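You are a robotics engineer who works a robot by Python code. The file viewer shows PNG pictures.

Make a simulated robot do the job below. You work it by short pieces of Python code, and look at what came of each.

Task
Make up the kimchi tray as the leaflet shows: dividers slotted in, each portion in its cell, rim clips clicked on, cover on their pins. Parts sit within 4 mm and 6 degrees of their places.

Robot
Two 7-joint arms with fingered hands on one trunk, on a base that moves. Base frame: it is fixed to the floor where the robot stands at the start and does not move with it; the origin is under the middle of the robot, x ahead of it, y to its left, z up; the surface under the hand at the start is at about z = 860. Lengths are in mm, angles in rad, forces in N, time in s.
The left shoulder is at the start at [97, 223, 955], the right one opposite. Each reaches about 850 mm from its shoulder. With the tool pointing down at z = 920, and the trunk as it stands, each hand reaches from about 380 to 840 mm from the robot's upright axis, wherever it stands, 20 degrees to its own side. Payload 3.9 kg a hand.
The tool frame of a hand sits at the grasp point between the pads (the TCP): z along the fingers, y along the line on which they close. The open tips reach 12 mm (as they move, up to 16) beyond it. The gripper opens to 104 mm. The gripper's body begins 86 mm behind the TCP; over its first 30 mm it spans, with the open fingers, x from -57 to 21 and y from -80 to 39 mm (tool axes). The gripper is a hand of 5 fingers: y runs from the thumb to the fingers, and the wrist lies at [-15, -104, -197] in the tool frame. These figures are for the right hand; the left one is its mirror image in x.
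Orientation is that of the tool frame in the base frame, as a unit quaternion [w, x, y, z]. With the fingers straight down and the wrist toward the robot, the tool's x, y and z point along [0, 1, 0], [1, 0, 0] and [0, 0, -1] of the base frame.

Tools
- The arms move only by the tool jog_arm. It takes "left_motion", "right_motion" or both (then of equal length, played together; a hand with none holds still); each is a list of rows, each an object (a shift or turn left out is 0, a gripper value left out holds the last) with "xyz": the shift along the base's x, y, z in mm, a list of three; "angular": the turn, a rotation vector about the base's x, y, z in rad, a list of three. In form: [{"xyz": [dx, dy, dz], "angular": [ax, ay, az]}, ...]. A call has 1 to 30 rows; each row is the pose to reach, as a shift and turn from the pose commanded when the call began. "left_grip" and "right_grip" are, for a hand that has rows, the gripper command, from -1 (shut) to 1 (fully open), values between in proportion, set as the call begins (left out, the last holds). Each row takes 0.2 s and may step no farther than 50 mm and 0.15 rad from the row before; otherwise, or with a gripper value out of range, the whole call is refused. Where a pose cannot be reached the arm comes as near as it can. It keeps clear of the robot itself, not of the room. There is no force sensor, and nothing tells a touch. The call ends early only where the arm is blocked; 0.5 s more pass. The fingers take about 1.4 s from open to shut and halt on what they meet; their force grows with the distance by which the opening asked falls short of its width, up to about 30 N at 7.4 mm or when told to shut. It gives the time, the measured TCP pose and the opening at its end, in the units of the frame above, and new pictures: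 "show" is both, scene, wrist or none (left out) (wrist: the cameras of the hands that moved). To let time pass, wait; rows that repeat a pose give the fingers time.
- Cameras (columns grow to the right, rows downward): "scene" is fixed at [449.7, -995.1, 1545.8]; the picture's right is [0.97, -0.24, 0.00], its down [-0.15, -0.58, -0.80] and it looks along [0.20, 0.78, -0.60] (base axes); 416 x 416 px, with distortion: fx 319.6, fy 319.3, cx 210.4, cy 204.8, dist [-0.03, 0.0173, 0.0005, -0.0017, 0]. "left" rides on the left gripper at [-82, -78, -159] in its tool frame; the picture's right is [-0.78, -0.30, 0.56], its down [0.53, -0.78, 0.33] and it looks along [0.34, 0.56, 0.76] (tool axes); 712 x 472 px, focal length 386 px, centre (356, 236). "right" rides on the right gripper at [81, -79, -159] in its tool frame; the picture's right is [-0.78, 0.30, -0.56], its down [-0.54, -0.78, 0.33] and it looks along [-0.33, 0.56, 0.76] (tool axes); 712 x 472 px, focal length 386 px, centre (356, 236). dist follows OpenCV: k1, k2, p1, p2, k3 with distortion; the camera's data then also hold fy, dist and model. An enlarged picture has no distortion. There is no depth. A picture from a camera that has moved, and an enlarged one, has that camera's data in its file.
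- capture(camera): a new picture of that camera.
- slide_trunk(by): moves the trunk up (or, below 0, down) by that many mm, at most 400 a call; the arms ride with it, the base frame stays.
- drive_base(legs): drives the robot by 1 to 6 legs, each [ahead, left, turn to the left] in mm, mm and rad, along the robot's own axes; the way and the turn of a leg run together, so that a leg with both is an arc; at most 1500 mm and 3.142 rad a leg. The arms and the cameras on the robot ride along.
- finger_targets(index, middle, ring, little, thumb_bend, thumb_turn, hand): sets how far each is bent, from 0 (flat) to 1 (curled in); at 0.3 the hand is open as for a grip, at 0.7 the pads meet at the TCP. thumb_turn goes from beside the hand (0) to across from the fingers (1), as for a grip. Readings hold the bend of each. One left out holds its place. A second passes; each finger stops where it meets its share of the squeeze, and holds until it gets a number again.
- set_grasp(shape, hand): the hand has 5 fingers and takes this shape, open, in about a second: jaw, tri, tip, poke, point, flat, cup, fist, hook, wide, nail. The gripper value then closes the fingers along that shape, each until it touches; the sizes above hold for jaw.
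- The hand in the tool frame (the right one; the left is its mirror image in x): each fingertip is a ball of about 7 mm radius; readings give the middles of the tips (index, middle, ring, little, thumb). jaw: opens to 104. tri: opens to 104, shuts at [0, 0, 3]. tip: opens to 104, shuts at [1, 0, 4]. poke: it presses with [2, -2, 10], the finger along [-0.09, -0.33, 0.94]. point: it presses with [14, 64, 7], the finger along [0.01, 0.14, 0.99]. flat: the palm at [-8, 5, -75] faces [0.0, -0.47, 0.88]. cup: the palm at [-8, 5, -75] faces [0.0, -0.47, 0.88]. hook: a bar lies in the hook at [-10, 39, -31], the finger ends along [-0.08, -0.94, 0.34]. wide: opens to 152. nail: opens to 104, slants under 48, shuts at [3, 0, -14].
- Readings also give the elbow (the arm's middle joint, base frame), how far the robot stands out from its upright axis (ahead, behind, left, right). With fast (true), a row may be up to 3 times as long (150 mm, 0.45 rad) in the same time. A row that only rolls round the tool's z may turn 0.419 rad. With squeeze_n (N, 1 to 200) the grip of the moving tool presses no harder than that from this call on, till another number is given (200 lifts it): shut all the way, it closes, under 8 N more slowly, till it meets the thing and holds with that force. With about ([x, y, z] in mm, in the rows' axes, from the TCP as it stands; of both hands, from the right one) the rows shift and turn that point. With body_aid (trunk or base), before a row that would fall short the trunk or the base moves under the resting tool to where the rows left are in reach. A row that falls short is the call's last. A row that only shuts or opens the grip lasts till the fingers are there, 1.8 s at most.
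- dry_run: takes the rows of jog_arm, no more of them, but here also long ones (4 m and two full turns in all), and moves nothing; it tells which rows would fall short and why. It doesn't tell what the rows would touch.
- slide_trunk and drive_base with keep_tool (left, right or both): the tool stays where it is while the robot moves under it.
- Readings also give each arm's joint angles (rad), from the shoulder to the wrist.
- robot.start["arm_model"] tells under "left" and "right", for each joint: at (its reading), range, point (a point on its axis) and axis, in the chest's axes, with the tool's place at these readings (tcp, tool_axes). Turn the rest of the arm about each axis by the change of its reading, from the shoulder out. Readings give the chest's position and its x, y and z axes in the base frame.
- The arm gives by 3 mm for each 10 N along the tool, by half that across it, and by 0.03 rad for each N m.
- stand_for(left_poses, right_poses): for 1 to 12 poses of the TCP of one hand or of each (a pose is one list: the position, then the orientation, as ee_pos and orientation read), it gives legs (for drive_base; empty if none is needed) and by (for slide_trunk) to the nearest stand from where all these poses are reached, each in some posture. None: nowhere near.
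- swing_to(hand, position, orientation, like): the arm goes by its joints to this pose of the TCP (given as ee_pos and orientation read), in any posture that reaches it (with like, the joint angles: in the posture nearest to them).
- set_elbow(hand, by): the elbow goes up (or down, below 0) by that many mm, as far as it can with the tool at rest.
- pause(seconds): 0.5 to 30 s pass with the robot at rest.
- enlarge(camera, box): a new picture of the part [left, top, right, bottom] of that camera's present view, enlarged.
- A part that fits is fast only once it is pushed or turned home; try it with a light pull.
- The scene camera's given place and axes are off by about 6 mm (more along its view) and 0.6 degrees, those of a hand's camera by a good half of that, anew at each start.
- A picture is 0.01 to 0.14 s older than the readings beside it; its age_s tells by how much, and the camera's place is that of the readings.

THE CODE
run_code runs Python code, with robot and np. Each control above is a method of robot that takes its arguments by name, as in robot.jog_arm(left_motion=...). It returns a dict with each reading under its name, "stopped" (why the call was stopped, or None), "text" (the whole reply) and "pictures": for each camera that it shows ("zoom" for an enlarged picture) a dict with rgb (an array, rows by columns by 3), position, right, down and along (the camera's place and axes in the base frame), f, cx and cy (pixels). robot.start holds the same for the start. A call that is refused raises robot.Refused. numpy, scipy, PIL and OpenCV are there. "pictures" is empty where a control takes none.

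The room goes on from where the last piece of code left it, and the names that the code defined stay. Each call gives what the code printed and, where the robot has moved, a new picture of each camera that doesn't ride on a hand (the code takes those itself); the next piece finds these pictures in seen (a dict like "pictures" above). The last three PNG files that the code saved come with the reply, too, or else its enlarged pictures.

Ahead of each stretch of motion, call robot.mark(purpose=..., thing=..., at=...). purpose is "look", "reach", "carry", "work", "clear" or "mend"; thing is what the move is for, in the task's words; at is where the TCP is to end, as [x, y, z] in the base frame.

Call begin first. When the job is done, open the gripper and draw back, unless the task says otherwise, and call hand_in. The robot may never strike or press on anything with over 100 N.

Request:
begin()

```text
The code runs in /workdir/runs/start0.
time: 0.0
left_ee_pos: [610.3, 110.9, 1150.0]
left_orientation: [0.0, 0.707, 0.707, -0.002]
left_gripper_width: 103.6
left_shape: jaw
left_bend: [0.3, 0.3, 0.3, 0.3, 0.3, 0.97]
left_fingertips: [[-6.1, 57.7, 2.9], [10.9, 58.4, 3.7], [28.7, 60.5, 0.5], [43.0, 56.3, -19.0], [0.2, -59.3, 1.9]]
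left_joint angles: [2.337, 0.182, -0.826, 0.983, 0.97, -2.014, 0.59]
left_elbow: [385.6, 267.4, 1111.0]
right_ee_pos: [397.7, -409.4, 1118.3]
right_orientation: [-0.001, 0.707, 0.707, 0.0]
right_gripper_width: 103.4
right_shape: jaw
right_bend: [0.3, 0.3, 0.3, 0.3, 0.3, 0.97]
right_fingertips: [[5.7, 58.0, 3.0], [-11.4, 58.6, 4.0], [-28.3, 58.8, 0.2], [-43.2, 57.4, -19.4], [-0.3, -58.8, 2.3]]
right_joint angles: [2.833, 1.232, -1.403, 1.648, 1.717, -2.014, 0.456]
right_elbow: [168.4, -524.0, 1058.3]
trunk travel left (down, up): [-95.0, 297.0]
robot x, y, heading: [0.1, -0.9, 0.0]
stands out: [686.0, 447.0, 346.0, 592.0]
chest position: [61.0, -1.2, 966.3]
chest axes: [[0.9512, 0.0005, -0.3085], [0.0, 1.0, 0.0016], [0.3085, -0.0015, 0.9512]]
at 0 s; pictures: scene
```

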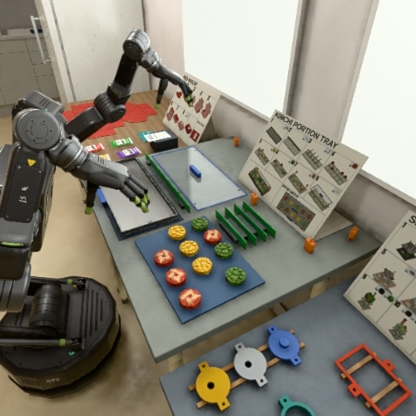

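```python
from PIL import Image
print(robot.start.keys())
print(robot.start['arm_model'])
def save(p,name,scale=1):
    im=Image.fromarray(p['rgb'])
    if scale!=1: im=im.resize((int(im.width*scale),int(im.height*scale)),Image.LANCZOS)
    im.save(name)
r=robot.enlarge(camera='scene',box=[235,100,375,240])
print(r['text'])
p=r['pictures']['zoom']; print(p['rgb'].shape, {k:v for k,v in p.items() if k!='rgb'})
save(p,'a.png')
r=robot.capture(camera='left'); L0=r['pictures']['left']; save(L0,'b.png'); print({k:v for k,v in L0.items() if k!='rgb'})
r=robot.capture(camera='right'); R0=r['pictures']['right']; save(R0,'c.png'); print({k:v for k,v in R0.items() if k!='rgb'})
```

```text
dict_keys(['stopped', 'text', 'time', 'left_ee_pos', 'left_orientation', 'left_gripper_width', 'left_shape', 'left_bend', 'left_fingertips', 'left_joint angles', 'left_elbow', 'right_ee_pos', 'right_orientation', 'right_gripper_width', 'right_shape', 'right_bend', 'right_fingertips', 'right_joint angles', 'right_elbow', 'trunk travel left (down, up)', 'robot x, y, heading', 'stands out', 'chest position', 'chest axes', 'pictures', 'arm_model'])
{'left': {'at': [2.33682, 0.18186, -0.82624, 0.98279, 0.9704, -2.01411, 0.58957], 'range': [[-1.15192, 2.96706], [-0.40143, 2.56563], [-2.56563, 2.56563], [0.03491, 2.51327], [-2.86234, 2.86234], [-2.00713, 2.00713], [-3.00197, 3.00197]], 'point': [[37.5, 155.1, -0.2], [37.5, 224.6, -0.3], [107.0, 242.4, 66.9], [261.7, 269.6, 235.2], [285.3, 232.3, 323.6], [301.7, 129.4, 500.9], [346.7, 129.3, 469.4]], 'axis': [[-0.0005, -1.0, 0.0015], [-0.6951, 0.0014, 0.7189], [-0.7071, -0.1816, -0.6834], [0.599, -0.6675, -0.4424], [-0.0795, 0.5002, -0.8623], [-0.3191, -0.8323, -0.4533], [-0.819, 0.0014, 0.5738]], 'slides': [False, False, False, False, False, False, False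], 'tcp': [461.9, 114.0, 345.6], 'tool_axes': [[0.0001, 1.0, -0.0024], [0.9511, 0.0007, 0.3088], [0.3088, -0.0023, -0.9511]]}, 'right': {'at': [2.83267, 1.2329, -1.40324, 1.64777, 1.7174, -2.01341, 0.45553], 'range': [[-1.15192, 2.96706], [-0.40143, 2.56563], [-2.56563, 2.56563], [0.03491, 2.51327], [-2.86234, 2.86234], [-2.00713, 2.00713], [-3.00197, 3.00197]], 'point': [[37.4, -152.0, 0.3], [37.3, -221.5, 0.4], [47.1, -314.2, 31.6], [72.4, -523.9, 123.2], [85.6, -503.5, 218.9], [109.0, -421.3, 406.0], [154.1, -421.4, 374.5]], 'axis': [[-0.0005, -1.0, 0.0015], [0.9534, -0.0009, -0.3017], [0.0995, -0.943, 0.3175], [-0.9875, -0.0546, 0.1476], [0.1138, 0.3998, 0.9095], [0.2517, -0.8972, 0.3629], [0.8197, -0.0017, -0.5728]], 'slides': [False, False, False, False, False, False, False], 'tcp': [269.4, -406.7, 250.8], 'tool_axes': [[0.0003, 1.0, -0.0026], [0.9508, 0.0005, 0.31], [0.31, -0.0026, -0.9507]]}}
2.93 times; it has an f, cx and cy of its own
(416, 416, 3) {'position': array([ 449.7, -995.1, 1545.8]), 'right': array([ 0.9697, -0.2443,  0.    ]), 'down': array([-0.1457, -0.5782, -0.8028]), 'along': array([ 0.1961,  0.7785, -0.5963]), 'f': 935.8, 'cx': -72.1, 'cy': 311.3, 'age_s': 0.09}
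{'position': array([ 530.3,   27.5, 1310. ]), 'right': array([-0.2953, -0.7749, -0.5588]), 'down': array([-0.7783,  0.5344, -0.3298]), 'along': array([ 0.5541,  0.3376, -0.761 ]), 'f': 385.5, 'cx': 356.0, 'cy': 236.0, 'age_s': 0.097}
{'position': array([ 321.1, -330. , 1276.9]), 'right': array([ 0.2962, -0.7769,  0.5556]), 'down': array([-0.7774, -0.534 , -0.3323]), 'along': array([ 0.5549, -0.3334, -0.7621]), 'f': 385.5, 'cx': 356.0, 'cy': 236.0, 'age_s': 0.108}
at 0 s; pictures: a.png, b.png, c.png
```

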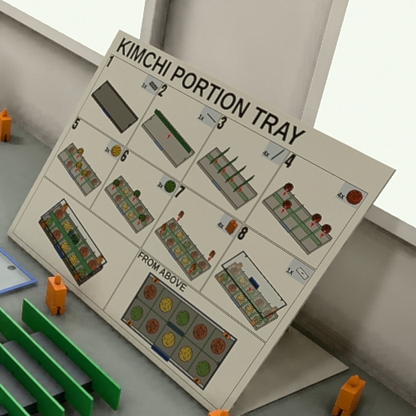

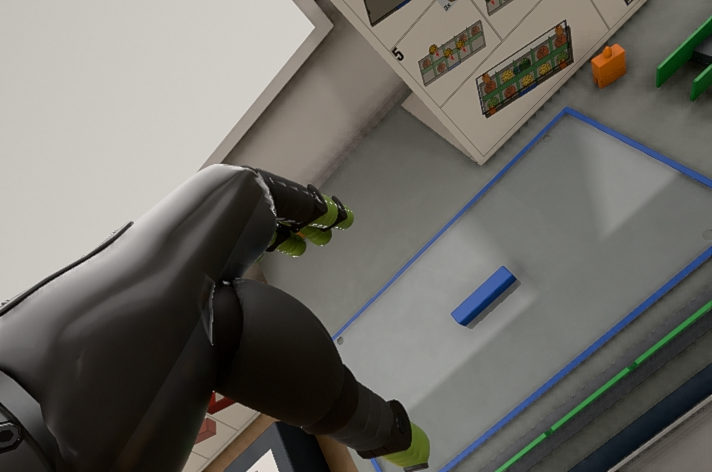

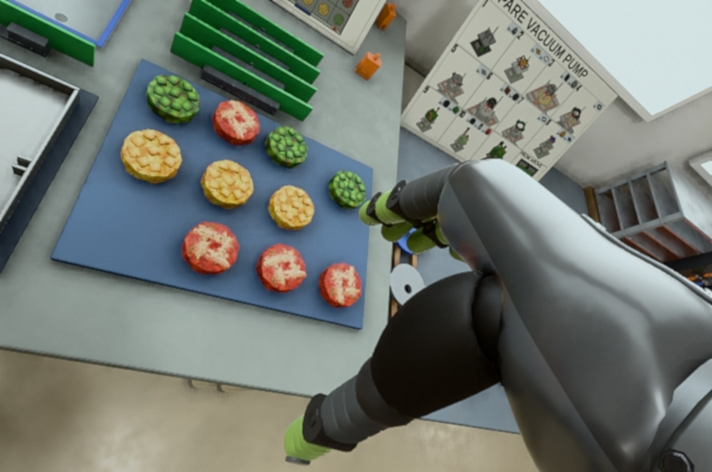

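```python
def zoom(cam,box,name=None,scale=2):
    r=robot.enlarge(camera=cam,box=box); p=r['pictures']['zoom']
    if name: save(p,name,scale)
    return p
z1=zoom('scene',[255,110,325,180],'a.png')
z2=zoom('scene',[295,135,365,205],'b.png')
z3=zoom('scene',[260,170,330,240],'c.png')
```

```text
at 0 s; pictures: a.png, b.png, c.png
```

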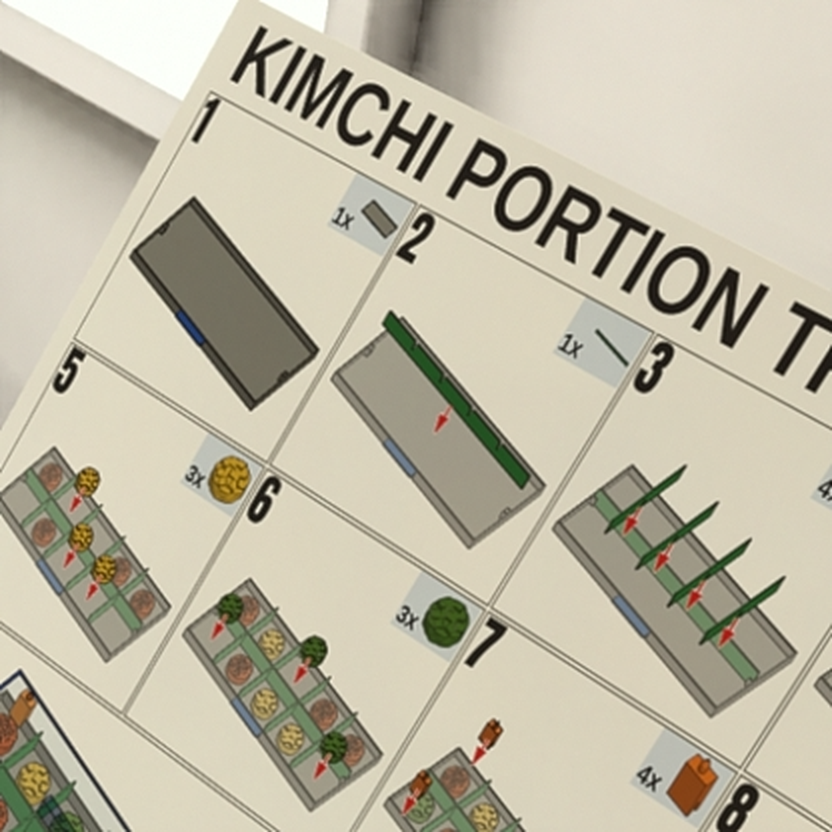

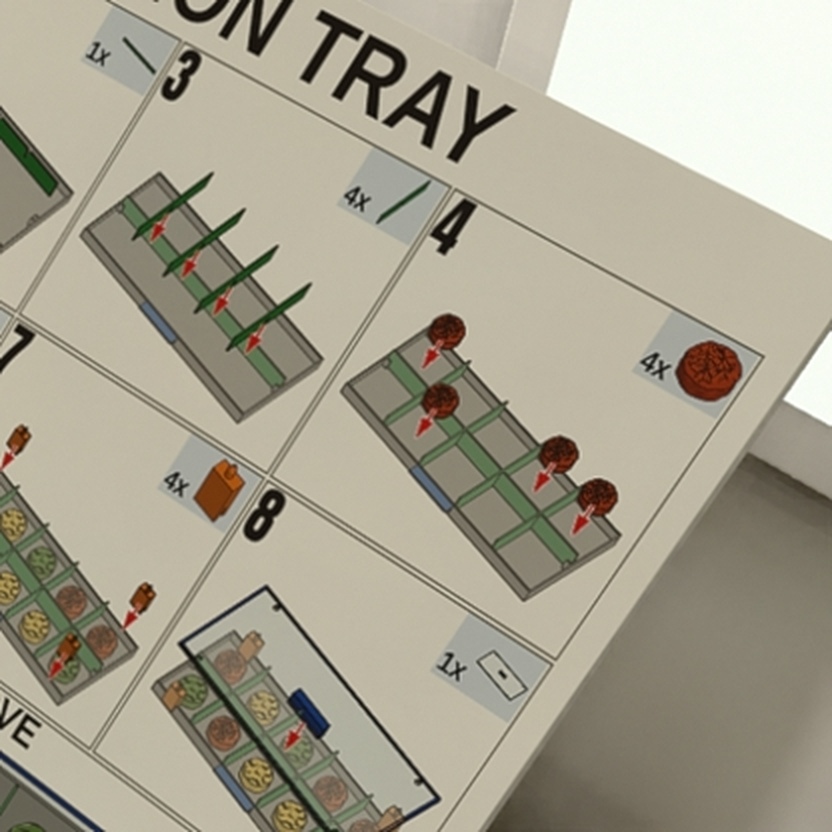

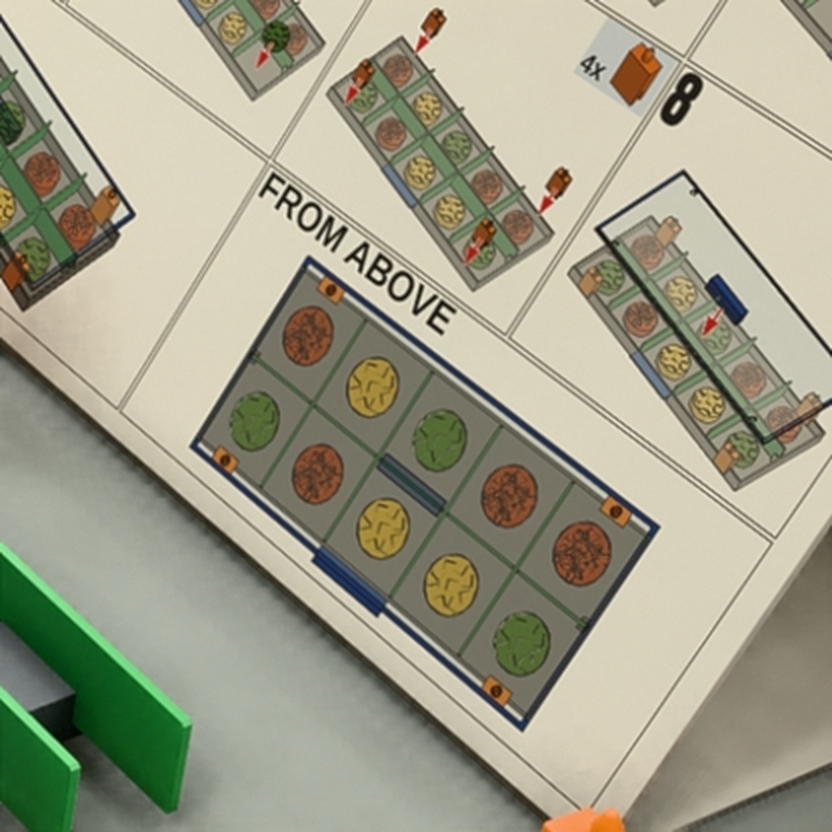

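```python
z4=zoom('scene',[85,140,205,260],'a.png')
z5=zoom('scene',[195,180,295,280],'b.png')
z6=zoom('scene',[135,125,255,245],'c.png')
```

```text
at 0 s; pictures: a.png, b.png, c.png
```

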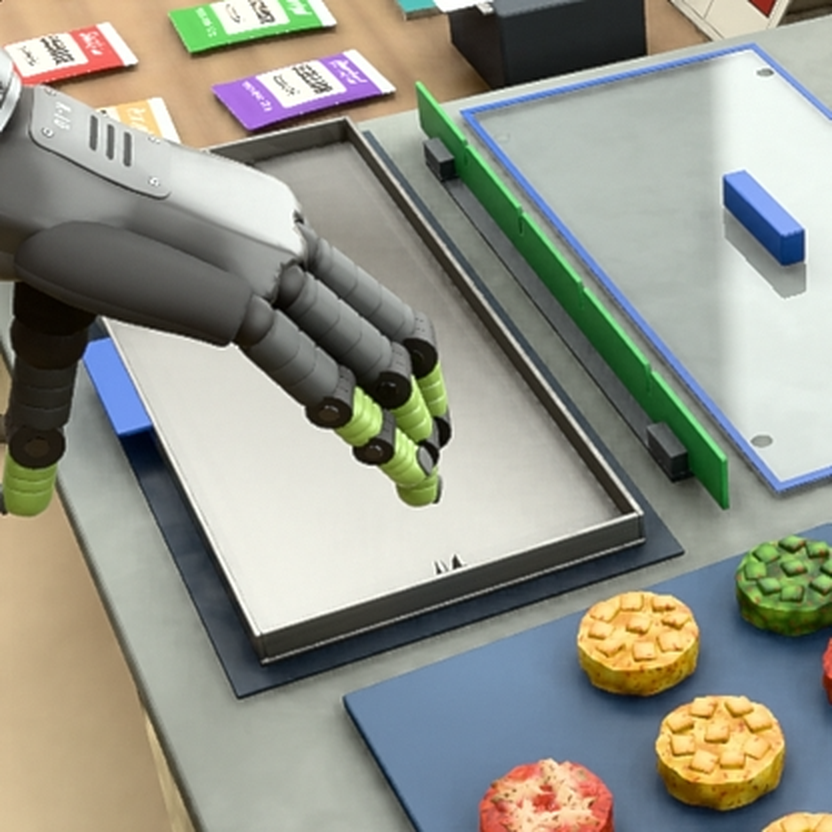

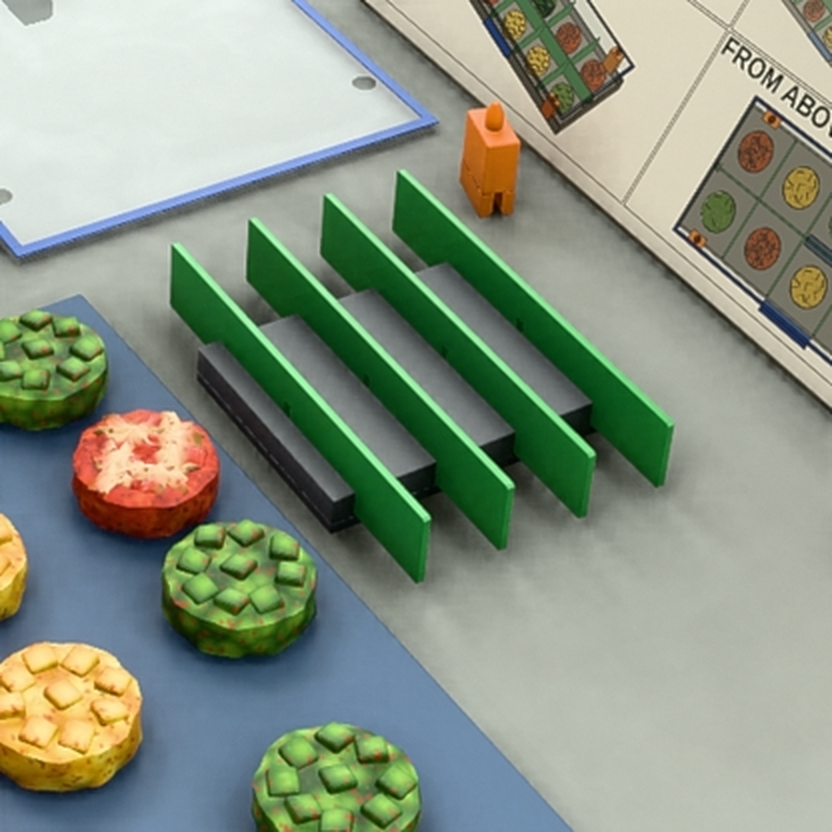

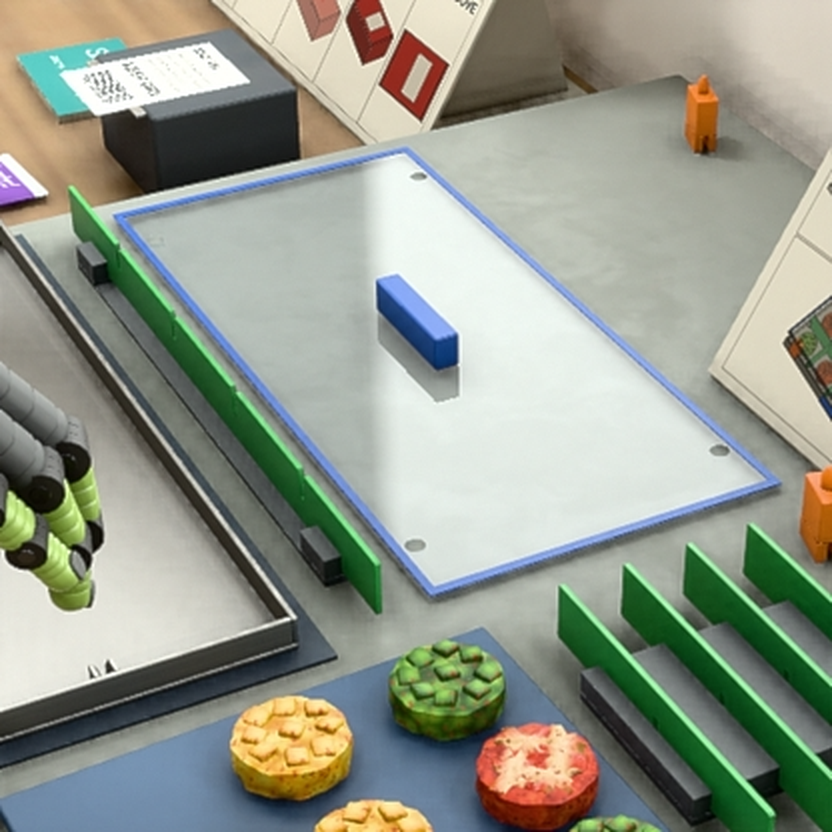

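```python
import cv2, json
from scipy.spatial.transform import Rotation as Rot
S0=robot.start['pictures']['scene']
print({k:v for k,v in S0.items() if k!='rgb'})
def ray(p,u,v,scale=1):
    u=(u+0.5)/scale-0.5 if scale!=1 else u; v=(v+0.5)/scale-0.5 if scale!=1 else v
    if 'dist' in p and p['dist'] is not None:
        K=np.array([[p['f'],0,p['cx']],[0,p.get('fy',p['f']),p['cy']],[0,0,1.]])
        x,y=cv2.undistortPoints(np.array([[[u,v]]],float),K,np.array(p['dist'],float))[0,0]
    else:
        x=(u-p['cx'])/p['f']; y=(v-p['cy'])/p['f']
    d=x*np.array(p['right'])+y*np.array(p['down'])+np.array(p['along'])
    return np.array(p['position'],float), d/np.linalg.norm(d)
def onz(p,u,v,z,scale=1):
    o,d=ray(p,u,v,scale); return o+d*(z-o[2])/d[2]
def proj(p,P,scale=1):
    P=np.asarray(P,float); q=P-np.array(p['position'])
    X=q@np.array(p['right']); Y=q@np.array(p['down']); Z=q@np.array(p['along'])
    x=X/Z; y=Y/Z
    if 'dist' in p and p['dist'] is not None:
        k1,k2,p1,p2,k3=p['dist']; r2=x*x+y*y; c=1+k1*r2+k2*r2*r2+k3*r2**3
        x,y=x*c+2*p1*x*y+p2*(r2+2*x*x), y*c+p1*(r2+2*y*y)+2*p2*x*y
    u=p['f']*x+p['cx']; v=p.get('fy',p['f'])*y+p['cy']
    if scale!=1: u=(u+0.5)*scale-0.5; v=(v+0.5)*scale-0.5
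    return np.stack([u,v],-1)
def tri(obs):
    A=np.zeros((3,3)); b=np.zeros(3)
    for o,d in obs:
        M=np.eye(3)-np.outer(d,d); A+=M; b+=M@o
    P=np.linalg.solve(A,b)
    return P,[round(float(np.linalg.norm(np.cross(P-o,d))),2) for o,d in obs]
def ortho(p,z,x0,x1,y0,y1,res=1.0,name=None,grid=50):
    # up = +x, right = -y
    xs=np.arange(x1,x0,-1/res); ys=np.arange(y1,y0,-1/res)
    Y,X=np.meshgrid(ys,xs)
    uv=proj(p,np.stack([X,Y,np.full_like(X,z)],-1)).astype(np.float32)
    im=cv2.remap(p['rgb'],uv[...,0],uv[...,1],cv2.INTER_CUBIC)
    if grid:
        im=im.copy()
        for x in np.arange(np.ceil(x0/grid)*grid,x1,grid):
            r=int(round((x1-x)*res)); 
            if r<im.shape[0]: im[r,::3]=(255,0,255); cv2.putText(im,str(int(x)),(2,r-2),0,0.4,(255,255,0),1)
        for y in np.arange(np.ceil(y0/grid)*grid,y1,grid):
            c=int(round((y1-y)*res)); 
            if c<im.shape[1]: im[::3,c]=(255,0,255); cv2.putText(im,str(int(y)),(c+2,12),0,0.4,(255,255,0),1)
    if name: Image.fromarray(im).save(name)
    return im
np.set_printoptions(precision=2,suppress=True,linewidth=150)
zz=zoom('scene',[85,110,385,410])
ortho(zz,860,300,1200,-650,400,1.0,'a.png')
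ortho(R0,860,300,1200,-650,400,1.0,'b.png')
ortho(L0,860,300,1200,-650,400,1.0,'c.png');
```

```text
{'position': array([ 449.7, -995.1, 1545.8]), 'right': array([ 0.9697, -0.2443,  0.    ]), 'down': array([-0.1457, -0.5782, -0.8028]), 'along': array([ 0.1961,  0.7785, -0.5963]), 'f': 319.6, 'cx': 210.4, 'cy': 204.8, 'fy': 319.3, 'dist': array([-0.03  ,  0.0173,  0.0005, -0.0017,  0.    ]), 'model': 'radial', 'age_s': 0.09}
at 0 s; pictures: a.png, b.png, c.png
```

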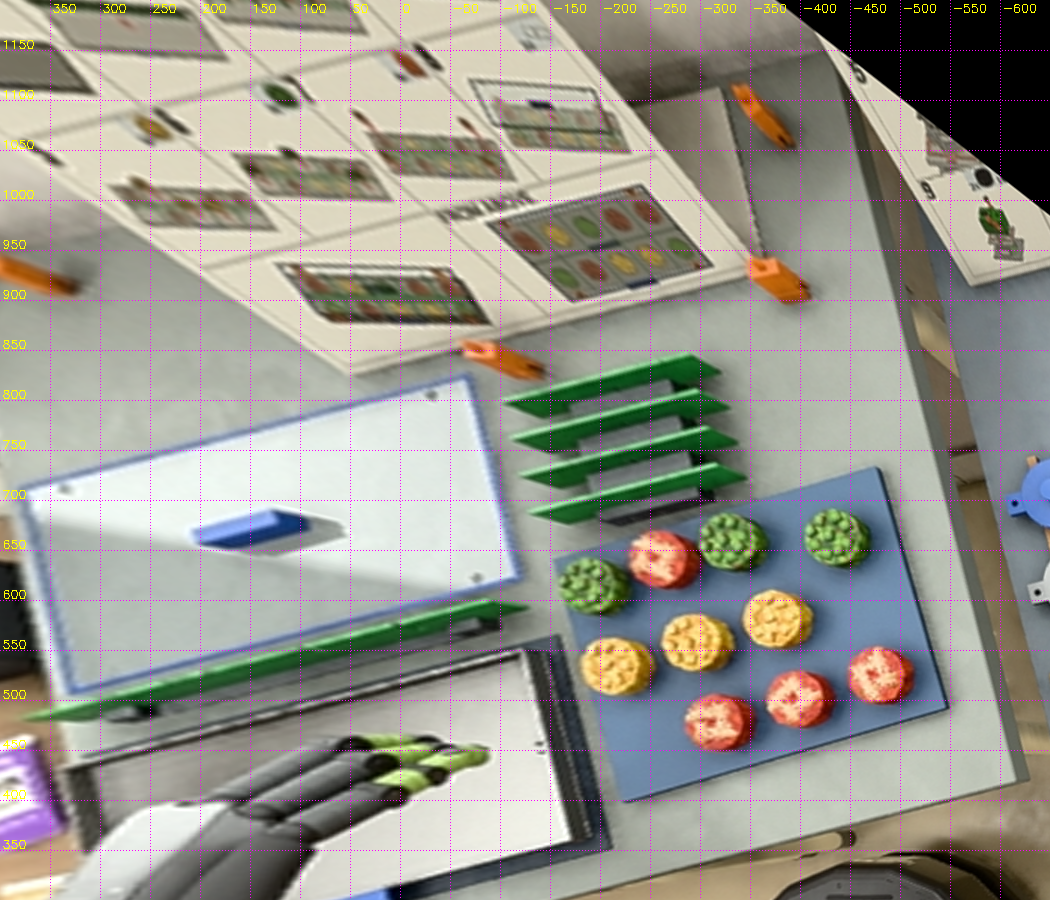

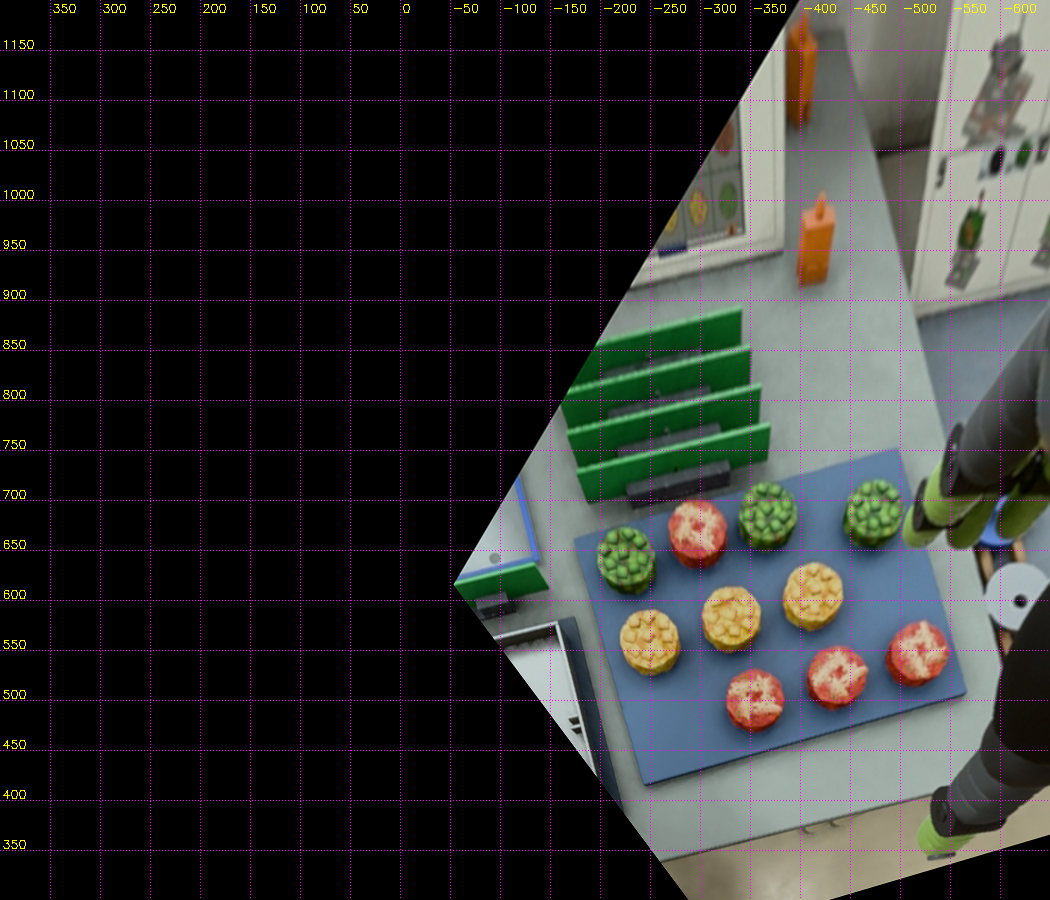

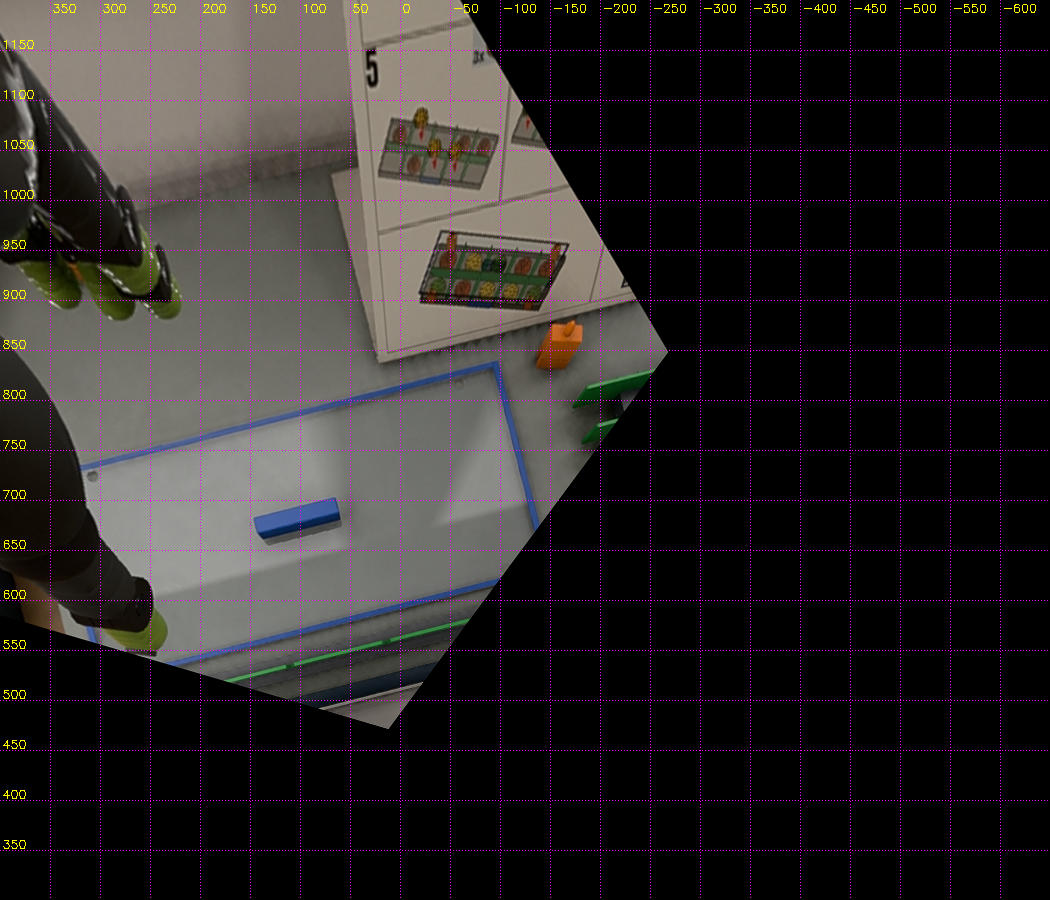

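```python
zr1=zoom('right',[0,20,160,200],'a.png',1.5)
zl1=zoom('left',[550,20,712,128],'b.png',1.5)
zl2=zoom('left',[440,10,600,120],'c.png',1.5)
print(zr1['rgb'].shape,zl1['rgb'].shape)
```

```text
(472, 712, 3) (472, 712, 3)
at 0 s; pictures: a.png, b.png, c.png
```

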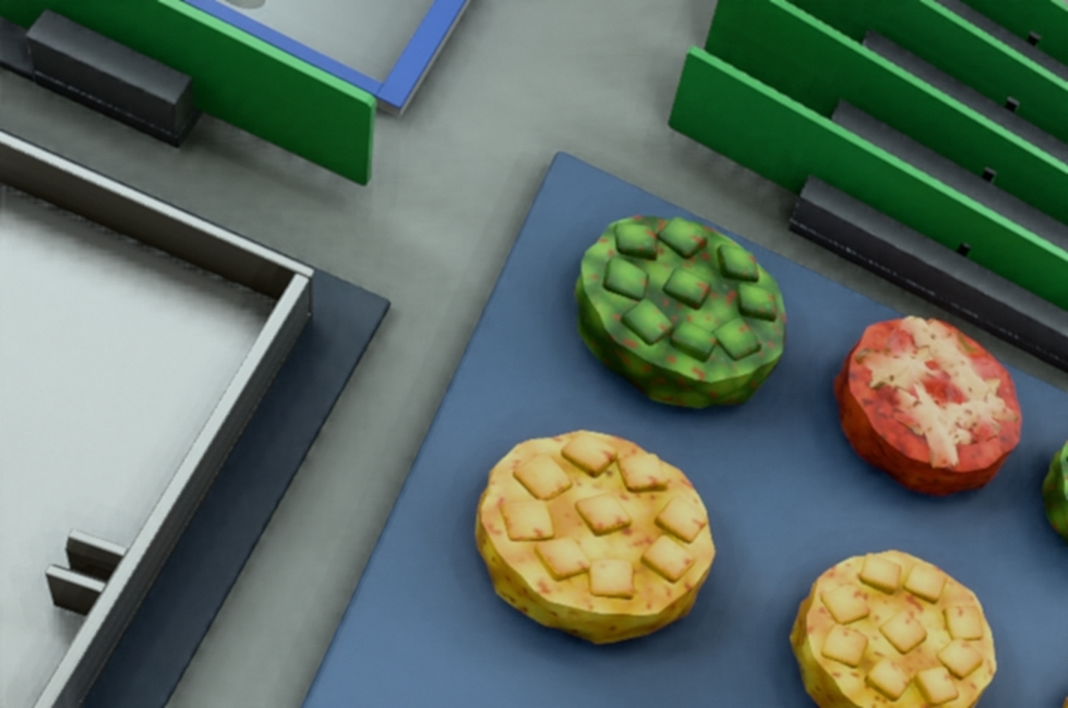

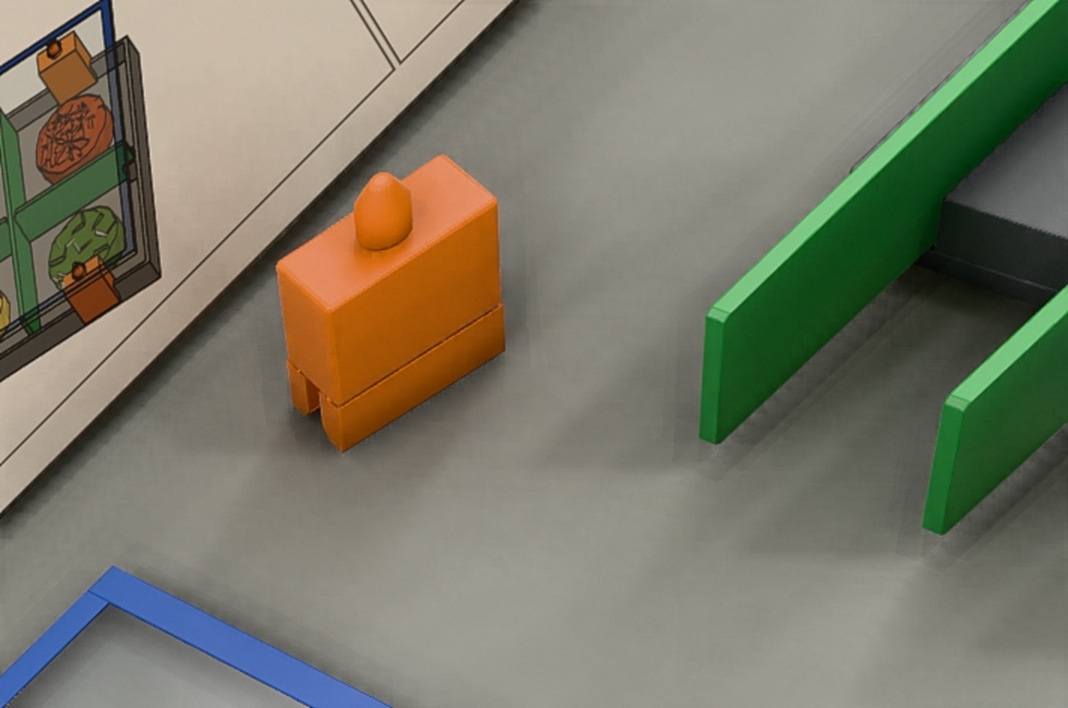

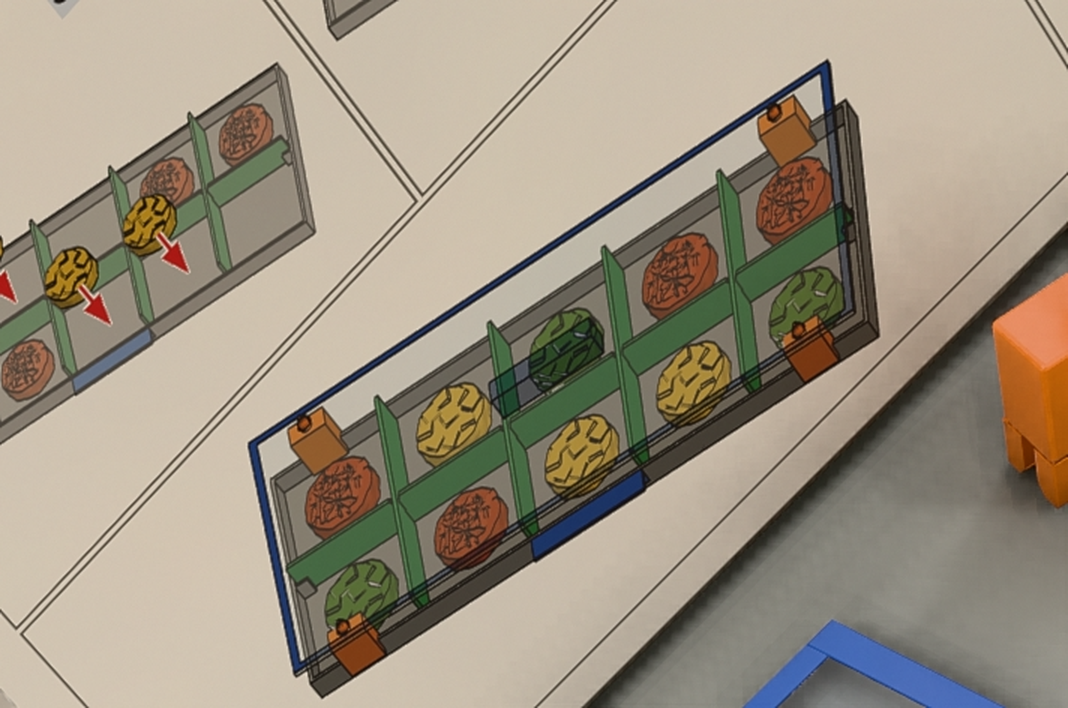

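```python
import pickle
def q2R(q): return Rot.from_quat([q[1],q[2],q[3],q[0]]).as_matrix()
def R2q(R):
    q=Rot.from_matrix(R).as_quat(); return [q[3],q[0],q[1],q[2]]
state=robot.start
PIC={}
def snap(cam,box=None,key=None):
    r=robot.enlarge(camera=cam,box=[int(b) for b in box]) if box is not None else robot.capture(camera=cam)
    p=dict(r['pictures']['zoom' if box is not None else cam]); p['cam']=cam; p['stn']=STN
    if cam!='scene' and cam+'_ee_pos' in r:
        p['tcp']=np.array(r[cam+'_ee_pos']); p['q']=np.array(r[cam+'_orientation'])
    if key: PIC[key]=p
    return p
STN=0
def show(p,name,scale=None,step=50,marks=None):
    im=p['rgb']; 
    if scale is None: scale=2 if im.shape[1]<500 else 1.5
    im=cv2.resize(im,None,fx=scale,fy=scale,interpolation=cv2.INTER_CUBIC)
    if marks is not None:
        for m in marks:
            u,v=(np.asarray(m)+0.5)*scale-0.5
            if abs(u)<1e4 and abs(v)<1e4: cv2.drawMarker(im,(int(round(u)),int(round(v))),(255,0,255),cv2.MARKER_CROSS,11,1)
    Image.fromarray(im).save(name)
r=robot.enlarge(camera='right',box=[150,0,400,165]); print(r.keys())
show(snap('right',[150,0,400,165],'r0a'),'a.png')
show(snap('right',[30,160,390,400],'r0b'),'b.png')
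show(snap('left',[420,200,712,400],'l0a'),'c.png')
for k,p in (('r0c',zr1),('l0b',zl1),('l0c',zl2),('s0a',z4),('s0b',z5),('s0c',z6),('s0d',z3)):
    p=dict(p); p['cam']={'r':'right','l':'left','s':'scene'}[k[0]]; p['stn']=0; PIC[k]=p
```

```text
dict_keys(['stopped', 'text', '2.85 times; it has an f, cx and cy of its own', 'pictures'])
at 0 s; pictures: a.png, b.png, c.png
```

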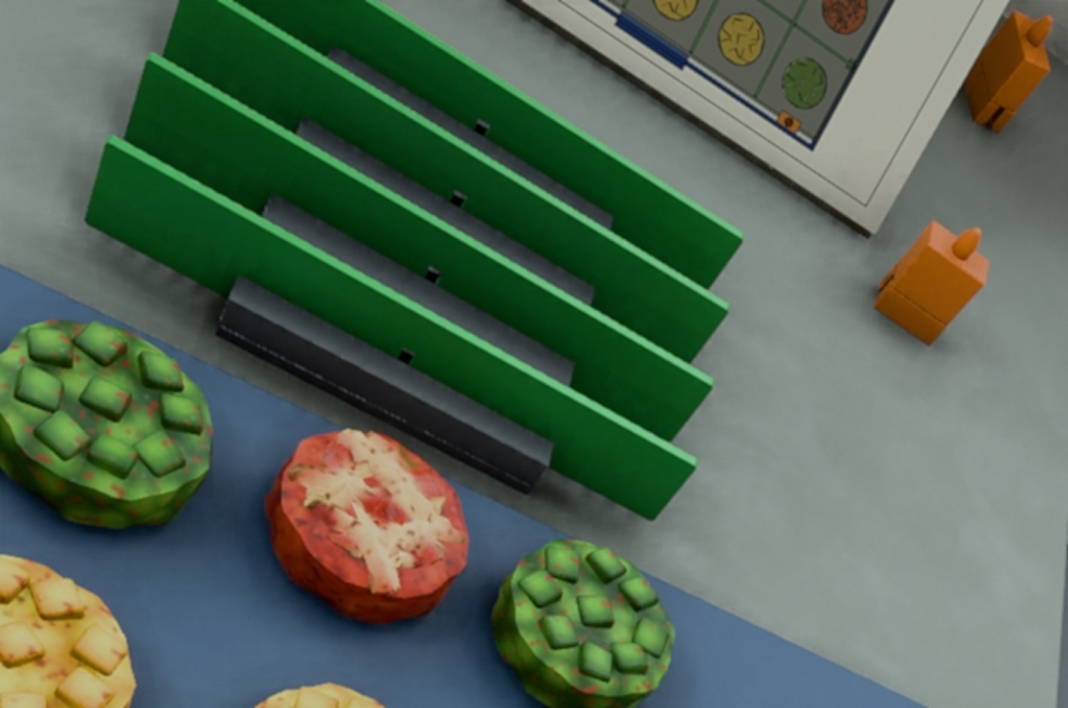

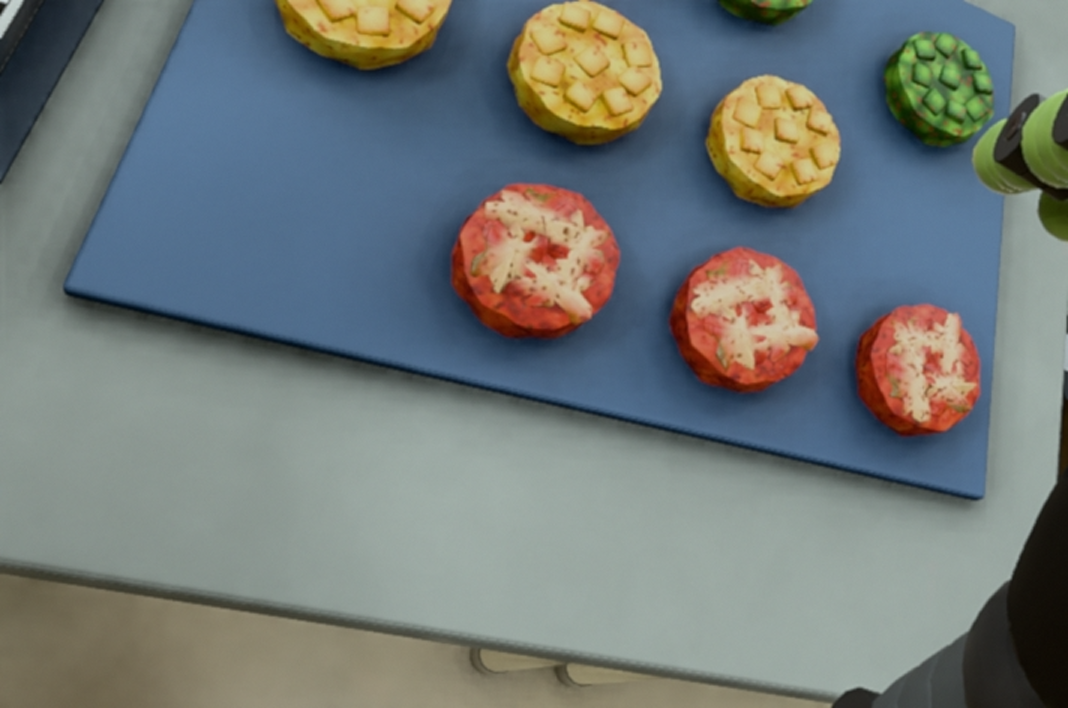

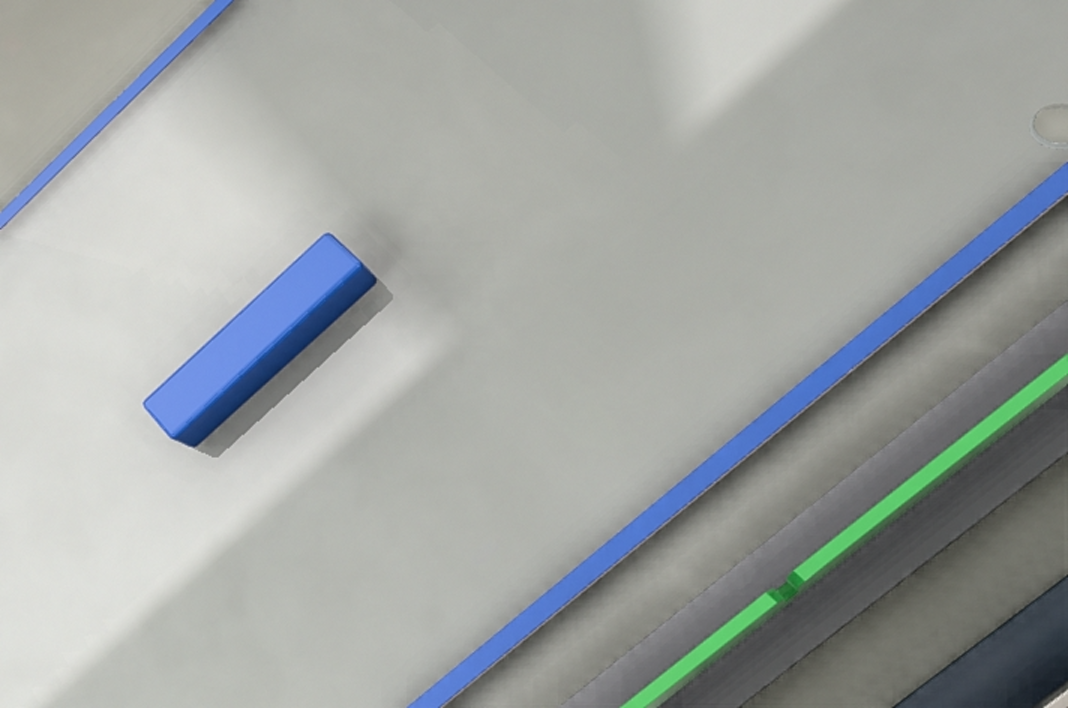

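```python
from scipy.optimize import least_squares
OBS=[]  # (pickey, name, u, v, sigma) native px
def add(key,scale,d,sig=1.0):
    for n,(u,v) in d.items():
        OBS.append((key,n,(u+0.5)/scale-0.5,(v+0.5)/scale-0.5,sig))
add('s0a',2,dict(trFR=(642,515),matFR=(684,552),bdNL=(344,698),ldRT=(724,456),ldRB=(726,507),cvNR=(779,489),hNL=(723,176),hFL=(744,170),hNR=(781,236),hFR=(804,230),hoNR=(762,441)))
add('r0c',1.5,dict(trFR=(314,269),matFR=(390,301),bdFL=(559,152),ldRT=(374,97),ldRB=(367,182),cvNR=(400,108),s1LT=(694,49)),1.3)
add('s0b',2,dict(s1LT=(175,244),s2LT=(252,219),s3LT=(328,195),s4LT=(401,171),s1RT=(427,518),s2RT=(510,486),s3RT=(591,455),s4RT=(669,424),s1RB=(421,581),bdFL=(80,294),cvNR=(19,257),cvFR=(437,121),pinA=(495,103)))
add('r0a',1.5,dict(s1LT=(111,138),s2LT=(153,56),s1RT=(695,462),s2RT=(712,381),s3RT=(727,306),s4RT=(742,237),s1RB=(652,519)),1.3)
add('r0b',1.5,dict(bdNL=(65,287)),1.3)
add('l0b',1.5,dict(pinA=(383,175),s4LT=(717,314),s3LT=(955,402),cvFR=(113,567)),2)
add('l0a',1.5,dict(hFR=(329,233),hNR=(358,262),hFL=(143,404),hNL=(172,437)),1.3)
CAL={c:np.zeros(6) for c in('scene','left','right')}
STC={}
def cor(p,cal=None,stc=None):
    c=(cal or CAL)[p['cam']].copy()
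    s=(STC if stc is None else stc).get((p['cam'],p['stn']))
    if s is not None: c=c+s
    M=np.stack([p['right'],p['down'],p['along']],1)
    U,_,Vt=np.linalg.svd(M); M=U@Vt
    M2=M@Rot.from_rotvec(c[3:]/1000).as_matrix()
    q=dict(p); q['position']=np.array(p['position'])+M@c[:3]; q['right'],q['down'],q['along']=M2.T
    return q
PT={}
EXTRA=[]
def BA(verbose=True):
    global CAL,STC
    names=sorted({o[1] for o in OBS})
    names=[n for n in names if len({(PIC[o[0]]['cam'],PIC[o[0]]['stn'] if PIC[o[0]]['cam']!='scene' else 0) for o in OBS if o[1]==n})>1]
    obs=[o for o in OBS if o[1] in names]
    sts=sorted({(PIC[o[0]]['cam'],PIC[o[0]]['stn']) for o in obs if PIC[o[0]]['cam']!='scene'})
    P0=[tri([ray(cor(PIC[o[0]]),o[2],o[3]) for o in obs if o[1]==n])[0] for n in names]
    x0=np.concatenate([CAL['scene'],CAL['left'],CAL['right'],np.zeros(6*len(sts)),np.ravel(P0)])
    keys=sorted({o[0] for o in obs}); ns=18+6*len(sts)
    grp={k:([names.index(o[1]) for o in obs if o[0]==k],np.array([o[2:4] for o in obs if o[0]==k]),np.array([o[4] for o in obs if o[0]==k])) for k in keys}
    def unp(x): return dict(scene=x[:6],left=x[6:12],right=x[12:18]),{s:x[18+6*i:24+6*i] for i,s in enumerate(sts)},x[ns:].reshape(-1,3)
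    def f(x):
        cal,stc,P=unp(x); res=[]
        for k in keys:
            i,uv,s=grp[k]; res.append(((proj(cor(PIC[k],cal,stc),P[i])-uv)/s[:,None]).ravel())
        res.append(cal['scene']/np.array([4,4,8,7,7,7])); res.append(cal['left']/np.array([2.3,2.3,4,4,4,4])); res.append(cal['right']/np.array([2.3,2.3,4,4,4,4]))
        for s in sts: res.append(stc[s]/np.array([.4,.4,.4,1.5,1.5,1.5]))
        D=dict(zip(names,P))
        for e in EXTRA: res.append(np.atleast_1d(e(D,cal,stc)))
        return np.concatenate(res)
    s=least_squares(f,x0,loss='soft_l1',f_scale=2)
    CAL,STC,P=unp(s.x); PT.update(dict(zip(names,P)))
    if verbose:
        print('cost',s.cost,{k:v.round(1) for k,v in CAL.items()})
        for n in names:
            print(n,PT[n].round(1),[(o[0],round(float(np.linalg.norm(proj(cor(PIC[o[0]]),PT[n])-o[2:4])),1)) for o in obs if o[1]==n])
    return s
def samez(ns,sig=0.3):
    def e(D,cal,stc):
        z=np.array([D[n][2] for n in ns if n in D]); return (z-z.mean())/sig
    return e
EXTRA+= [samez(['s1LT','s2LT','s3LT','s4LT','s1RT','s2RT','s3RT','s4RT']),samez(['hNL','hFL','hNR','hFR']),samez(['cvNR','cvFR']),samez(['bdNL','bdFL'])]
BA();
```

```text
cost 7.242921056244214 {'scene': array([ 1.3, -0.7,  1.6, -2.4,  8.9, -1.8]), 'left': array([ 0.1, -0.7,  0.5,  0.3,  0.4, -0.5]), 'right': array([-0.6,  0.8, -1.7, -0.2, -0.2, -2. ])}
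bdFL [ 646.5 -178.7  875.3] [('r0c', 0.3), ('s0b', 0.4)]
bdNL [ 410.3 -246.6  875.3] [('s0a', 0.2), ('r0b', 0.1)]
cvFR [830.7 -94.2 872.8] [('s0b', 0.3), ('l0b', 0.4)]
cvNR [ 628.6 -144.8  872.8] [('s0a', 1.2), ('r0c', 0.9), ('s0b', 0.4)]
hFL [671. 137. 894.] [('s0a', 0.3), ('l0a', 0.2)]
hFR [689.9  61.4 894. ] [('s0a', 0.3), ('l0a', 0.2)]
hNL [657.5 133.3 894. ] [('s0a', 0.3), ('l0a', 0.2)]
hNR [677.3  58.7 894. ] [('s0a', 0.9), ('l0a', 0.6)]
ldRB [ 600.  -154.9  875.1] [('s0a', 0.7), ('r0c', 0.5)]
ldRT [ 600.2 -155.3  907.1] [('s0a', 0.3), ('r0c', 0.2)]
matFR [ 575.1 -177.8  870.8] [('s0a', 0.2), ('r0c', 0.2)]
pinA [ 833.4 -148.   918.3] [('s0b', 0.4), ('l0b', 0.5)]
s1LT [ 683.1 -192.   904.4] [('r0c', 1.0), ('s0b', 0.8), ('r0a', 0.6)]
s1RB [ 726.1 -365.5  873.3] [('s0b', 1.0), ('r0a', 1.1)]
s1RT [ 726.3 -365.1  904.3] [('s0b', 0.3), ('r0a', 0.5)]
s2LT [ 717.5 -183.5  904.4] [('s0b', 0.8), ('r0a', 0.9)]
s2RT [ 760.9 -356.4  904.3] [('s0b', 0.4), ('r0a', 0.3)]
s3LT [ 751.3 -175.2  904.3] [('s0b', 0.4), ('l0b', 0.5)]
s3RT [ 795.3 -347.7  904.3] [('s0b', 0.7), ('r0a', 0.5)]
s4LT [ 785.8 -166.6  904.3] [('s0b', 0.3), ('l0b', 0.4)]
s4RT [ 829.3 -339.3  904.3] [('s0b', 0.3), ('r0a', 0.2)]
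trFR [ 557.6 -169.7  891.4] [('s0a', 1.0), ('r0c', 0.6)]
at 0 s; pictures: none, as the robot has not moved
```

```python
TH=np.radians(14.05)
A=np.array([np.cos(TH),np.sin(TH),0]); B=np.array([-np.sin(TH),np.cos(TH),0]); Z=np.array([0,0,1.])
RT=np.stack([A,B,Z],1)
def T(P): return np.asarray(P)@RT   # base -> table axes
def W(P): return RT@np.asarray(P,float)
for n in PT: print(n,T(PT[n]).round(1))
def m(key,scale,u,v,z): return T(onz(cor(PIC[key]),u,v,z,scale)).round(1)
print('tray', m('s0a',2,642,515,891.4),m('s0a',2,257,636,891.4),m('s0a',2,346,117,891.4))
print('ld left top',m('s0a',2,420,82,907.1), 'notches',m('s0a',2,648,366,907.1),m('s0a',2,581,283,907.1),m('s0a',2,520,209,907.1),m('l0a',1.5,786,586,907.1))
print('cover',m('s0c',2,113,215,872.8),m('s0c',2,408,147,872.8),m('s0c',2,781,484,872.8),m('s0c',2,432,596,872.8))
print('holes',m('s0c',2,156,242,872.8),m('s0c',2,418,176,872.8),m('s0c',2,719,451,872.8),m('s0c',2,415,545,872.8))
print('pinD',m('s0c',2,703,75,918.3),'pinB',m('r0a',1.5,977,230,918.3),'pinC',m('r0a',1.5,1049,17,918.3))
print('guide',m('r0c',1.5,70,532,886),m('r0c',1.5,49,569,886))
def orthoT(p,z,a0,a1,b0,b1,res=1.0,name=None,grid=50,raw=False):
    p=p if raw else cor(p)
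    As=a1-np.arange(int((a1-a0)*res))/res; Bs=b1-np.arange(int((b1-b0)*res))/res
    Bg,Ag=np.meshgrid(Bs,As)
    P=np.stack([Ag,Bg,np.full_like(Ag,z)],-1)@RT.T
    uv=proj(p,P).astype(np.float32)
    im=cv2.remap(p['rgb'],uv[...,0],uv[...,1],cv2.INTER_CUBIC)
    if grid:
        im=im.copy()
        for x in np.arange(np.ceil(a0/grid)*grid,a1,grid):
            r=int(round((a1-x)*res))
            if r<im.shape[0]: im[r,::4]=(255,0,255); cv2.putText(im,str(int(x)),(2,r-2),0,0.4,(255,255,0),1)
        for y in np.arange(np.ceil(b0/grid)*grid,b1,grid):
            c=int(round((b1-y)*res))
            if c<im.shape[1]: im[::4,c]=(255,0,255); cv2.putText(im,str(int(y)),(c+2,12),0,0.4,(255,255,0),1)
    if name: Image.fromarray(im).save(name)
    return im
zz['cam']='scene'; zz['stn']=0
orthoT(zz,870,200,1100,-750,300,1.0,'a.png')
# leaflet top view rectified on the cover's outline
src=np.float32([[307,256],[660,526],[524,731],[190,446]]); src=(src+0.5)/2-0.5
k=2.0; Lc,Wc=447,208
dst=np.float32([[0,0],[Lc,0],[Lc,Wc],[0,Wc]])*k+40
H=cv2.getPerspectiveTransform(src,dst)
Image.fromarray(cv2.warpPerspective(z3['rgb'],H,(int(Lc*k+80),int(Wc*k+80)),flags=cv2.INTER_CUBIC)).save('b.png')
```

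```text
bdFL [ 583.8 -330.3  875.3]
bdNL [ 338.1 -338.9  875.3]
cvFR [ 783.  -293.1  872.8]
cvNR [ 574.7 -293.1  872.8]
hFL [684.1 -30.  894. ]
hFR [ 684.2 -107.9  894. ]
hNL [670.2 -30.3 894. ]
hNR [ 671.3 -107.5  894. ]
ldRB [ 544.4 -295.9  875.1]
ldRT [ 544.6 -296.3  907.1]
matFR [ 514.7 -312.1  870.8]
pinA [ 772.6 -345.9  918.3]
s1LT [ 616.  -352.1  904.4]
s1RB [ 615.6 -530.9  873.3]
s1RT [ 615.9 -530.5  904.3]
s2LT [ 651.5 -352.2  904.4]
s2RT [ 651.6 -530.4  904.3]
s3LT [ 686.3 -352.4  904.3]
s3RT [ 687.1 -530.4  904.3]
s4LT [ 721.8 -352.4  904.3]
s4RT [ 722.1 -530.5  904.3]
trFR [ 499.7 -300.   891.4]
tray [ 498.7 -300.9  891.4] [ 313.  -299.8  891.4] [497.7 148.8 891.4]
ld left top [545.1 142.1 907.1] notches [ 543.6 -209.   907.1] [ 543.8 -120.1  907.1] [543.4 -31.8 907.1] [ 543.8 -120.9  907.1]
cover [573.1 157.2 872.8] [782.5 156.1 872.8] [ 782.4 -294.   872.8] [ 574.8 -293.6  872.8]
holes [584.6 110.9 872.8] [769.6 114.9 872.8] [ 770.2 -252.1  872.8] [ 586.3 -251.5  872.8]
pinD [964.9  77.1 918.3] pinB [ 781.9 -616.4  918.3] pinC [ 939.3 -640.7  918.3]
guide [ 413.5 -285.9  886. ] [ 403.5 -286.2  886. ]
at 0 s; pictures: a.png, b.png
```

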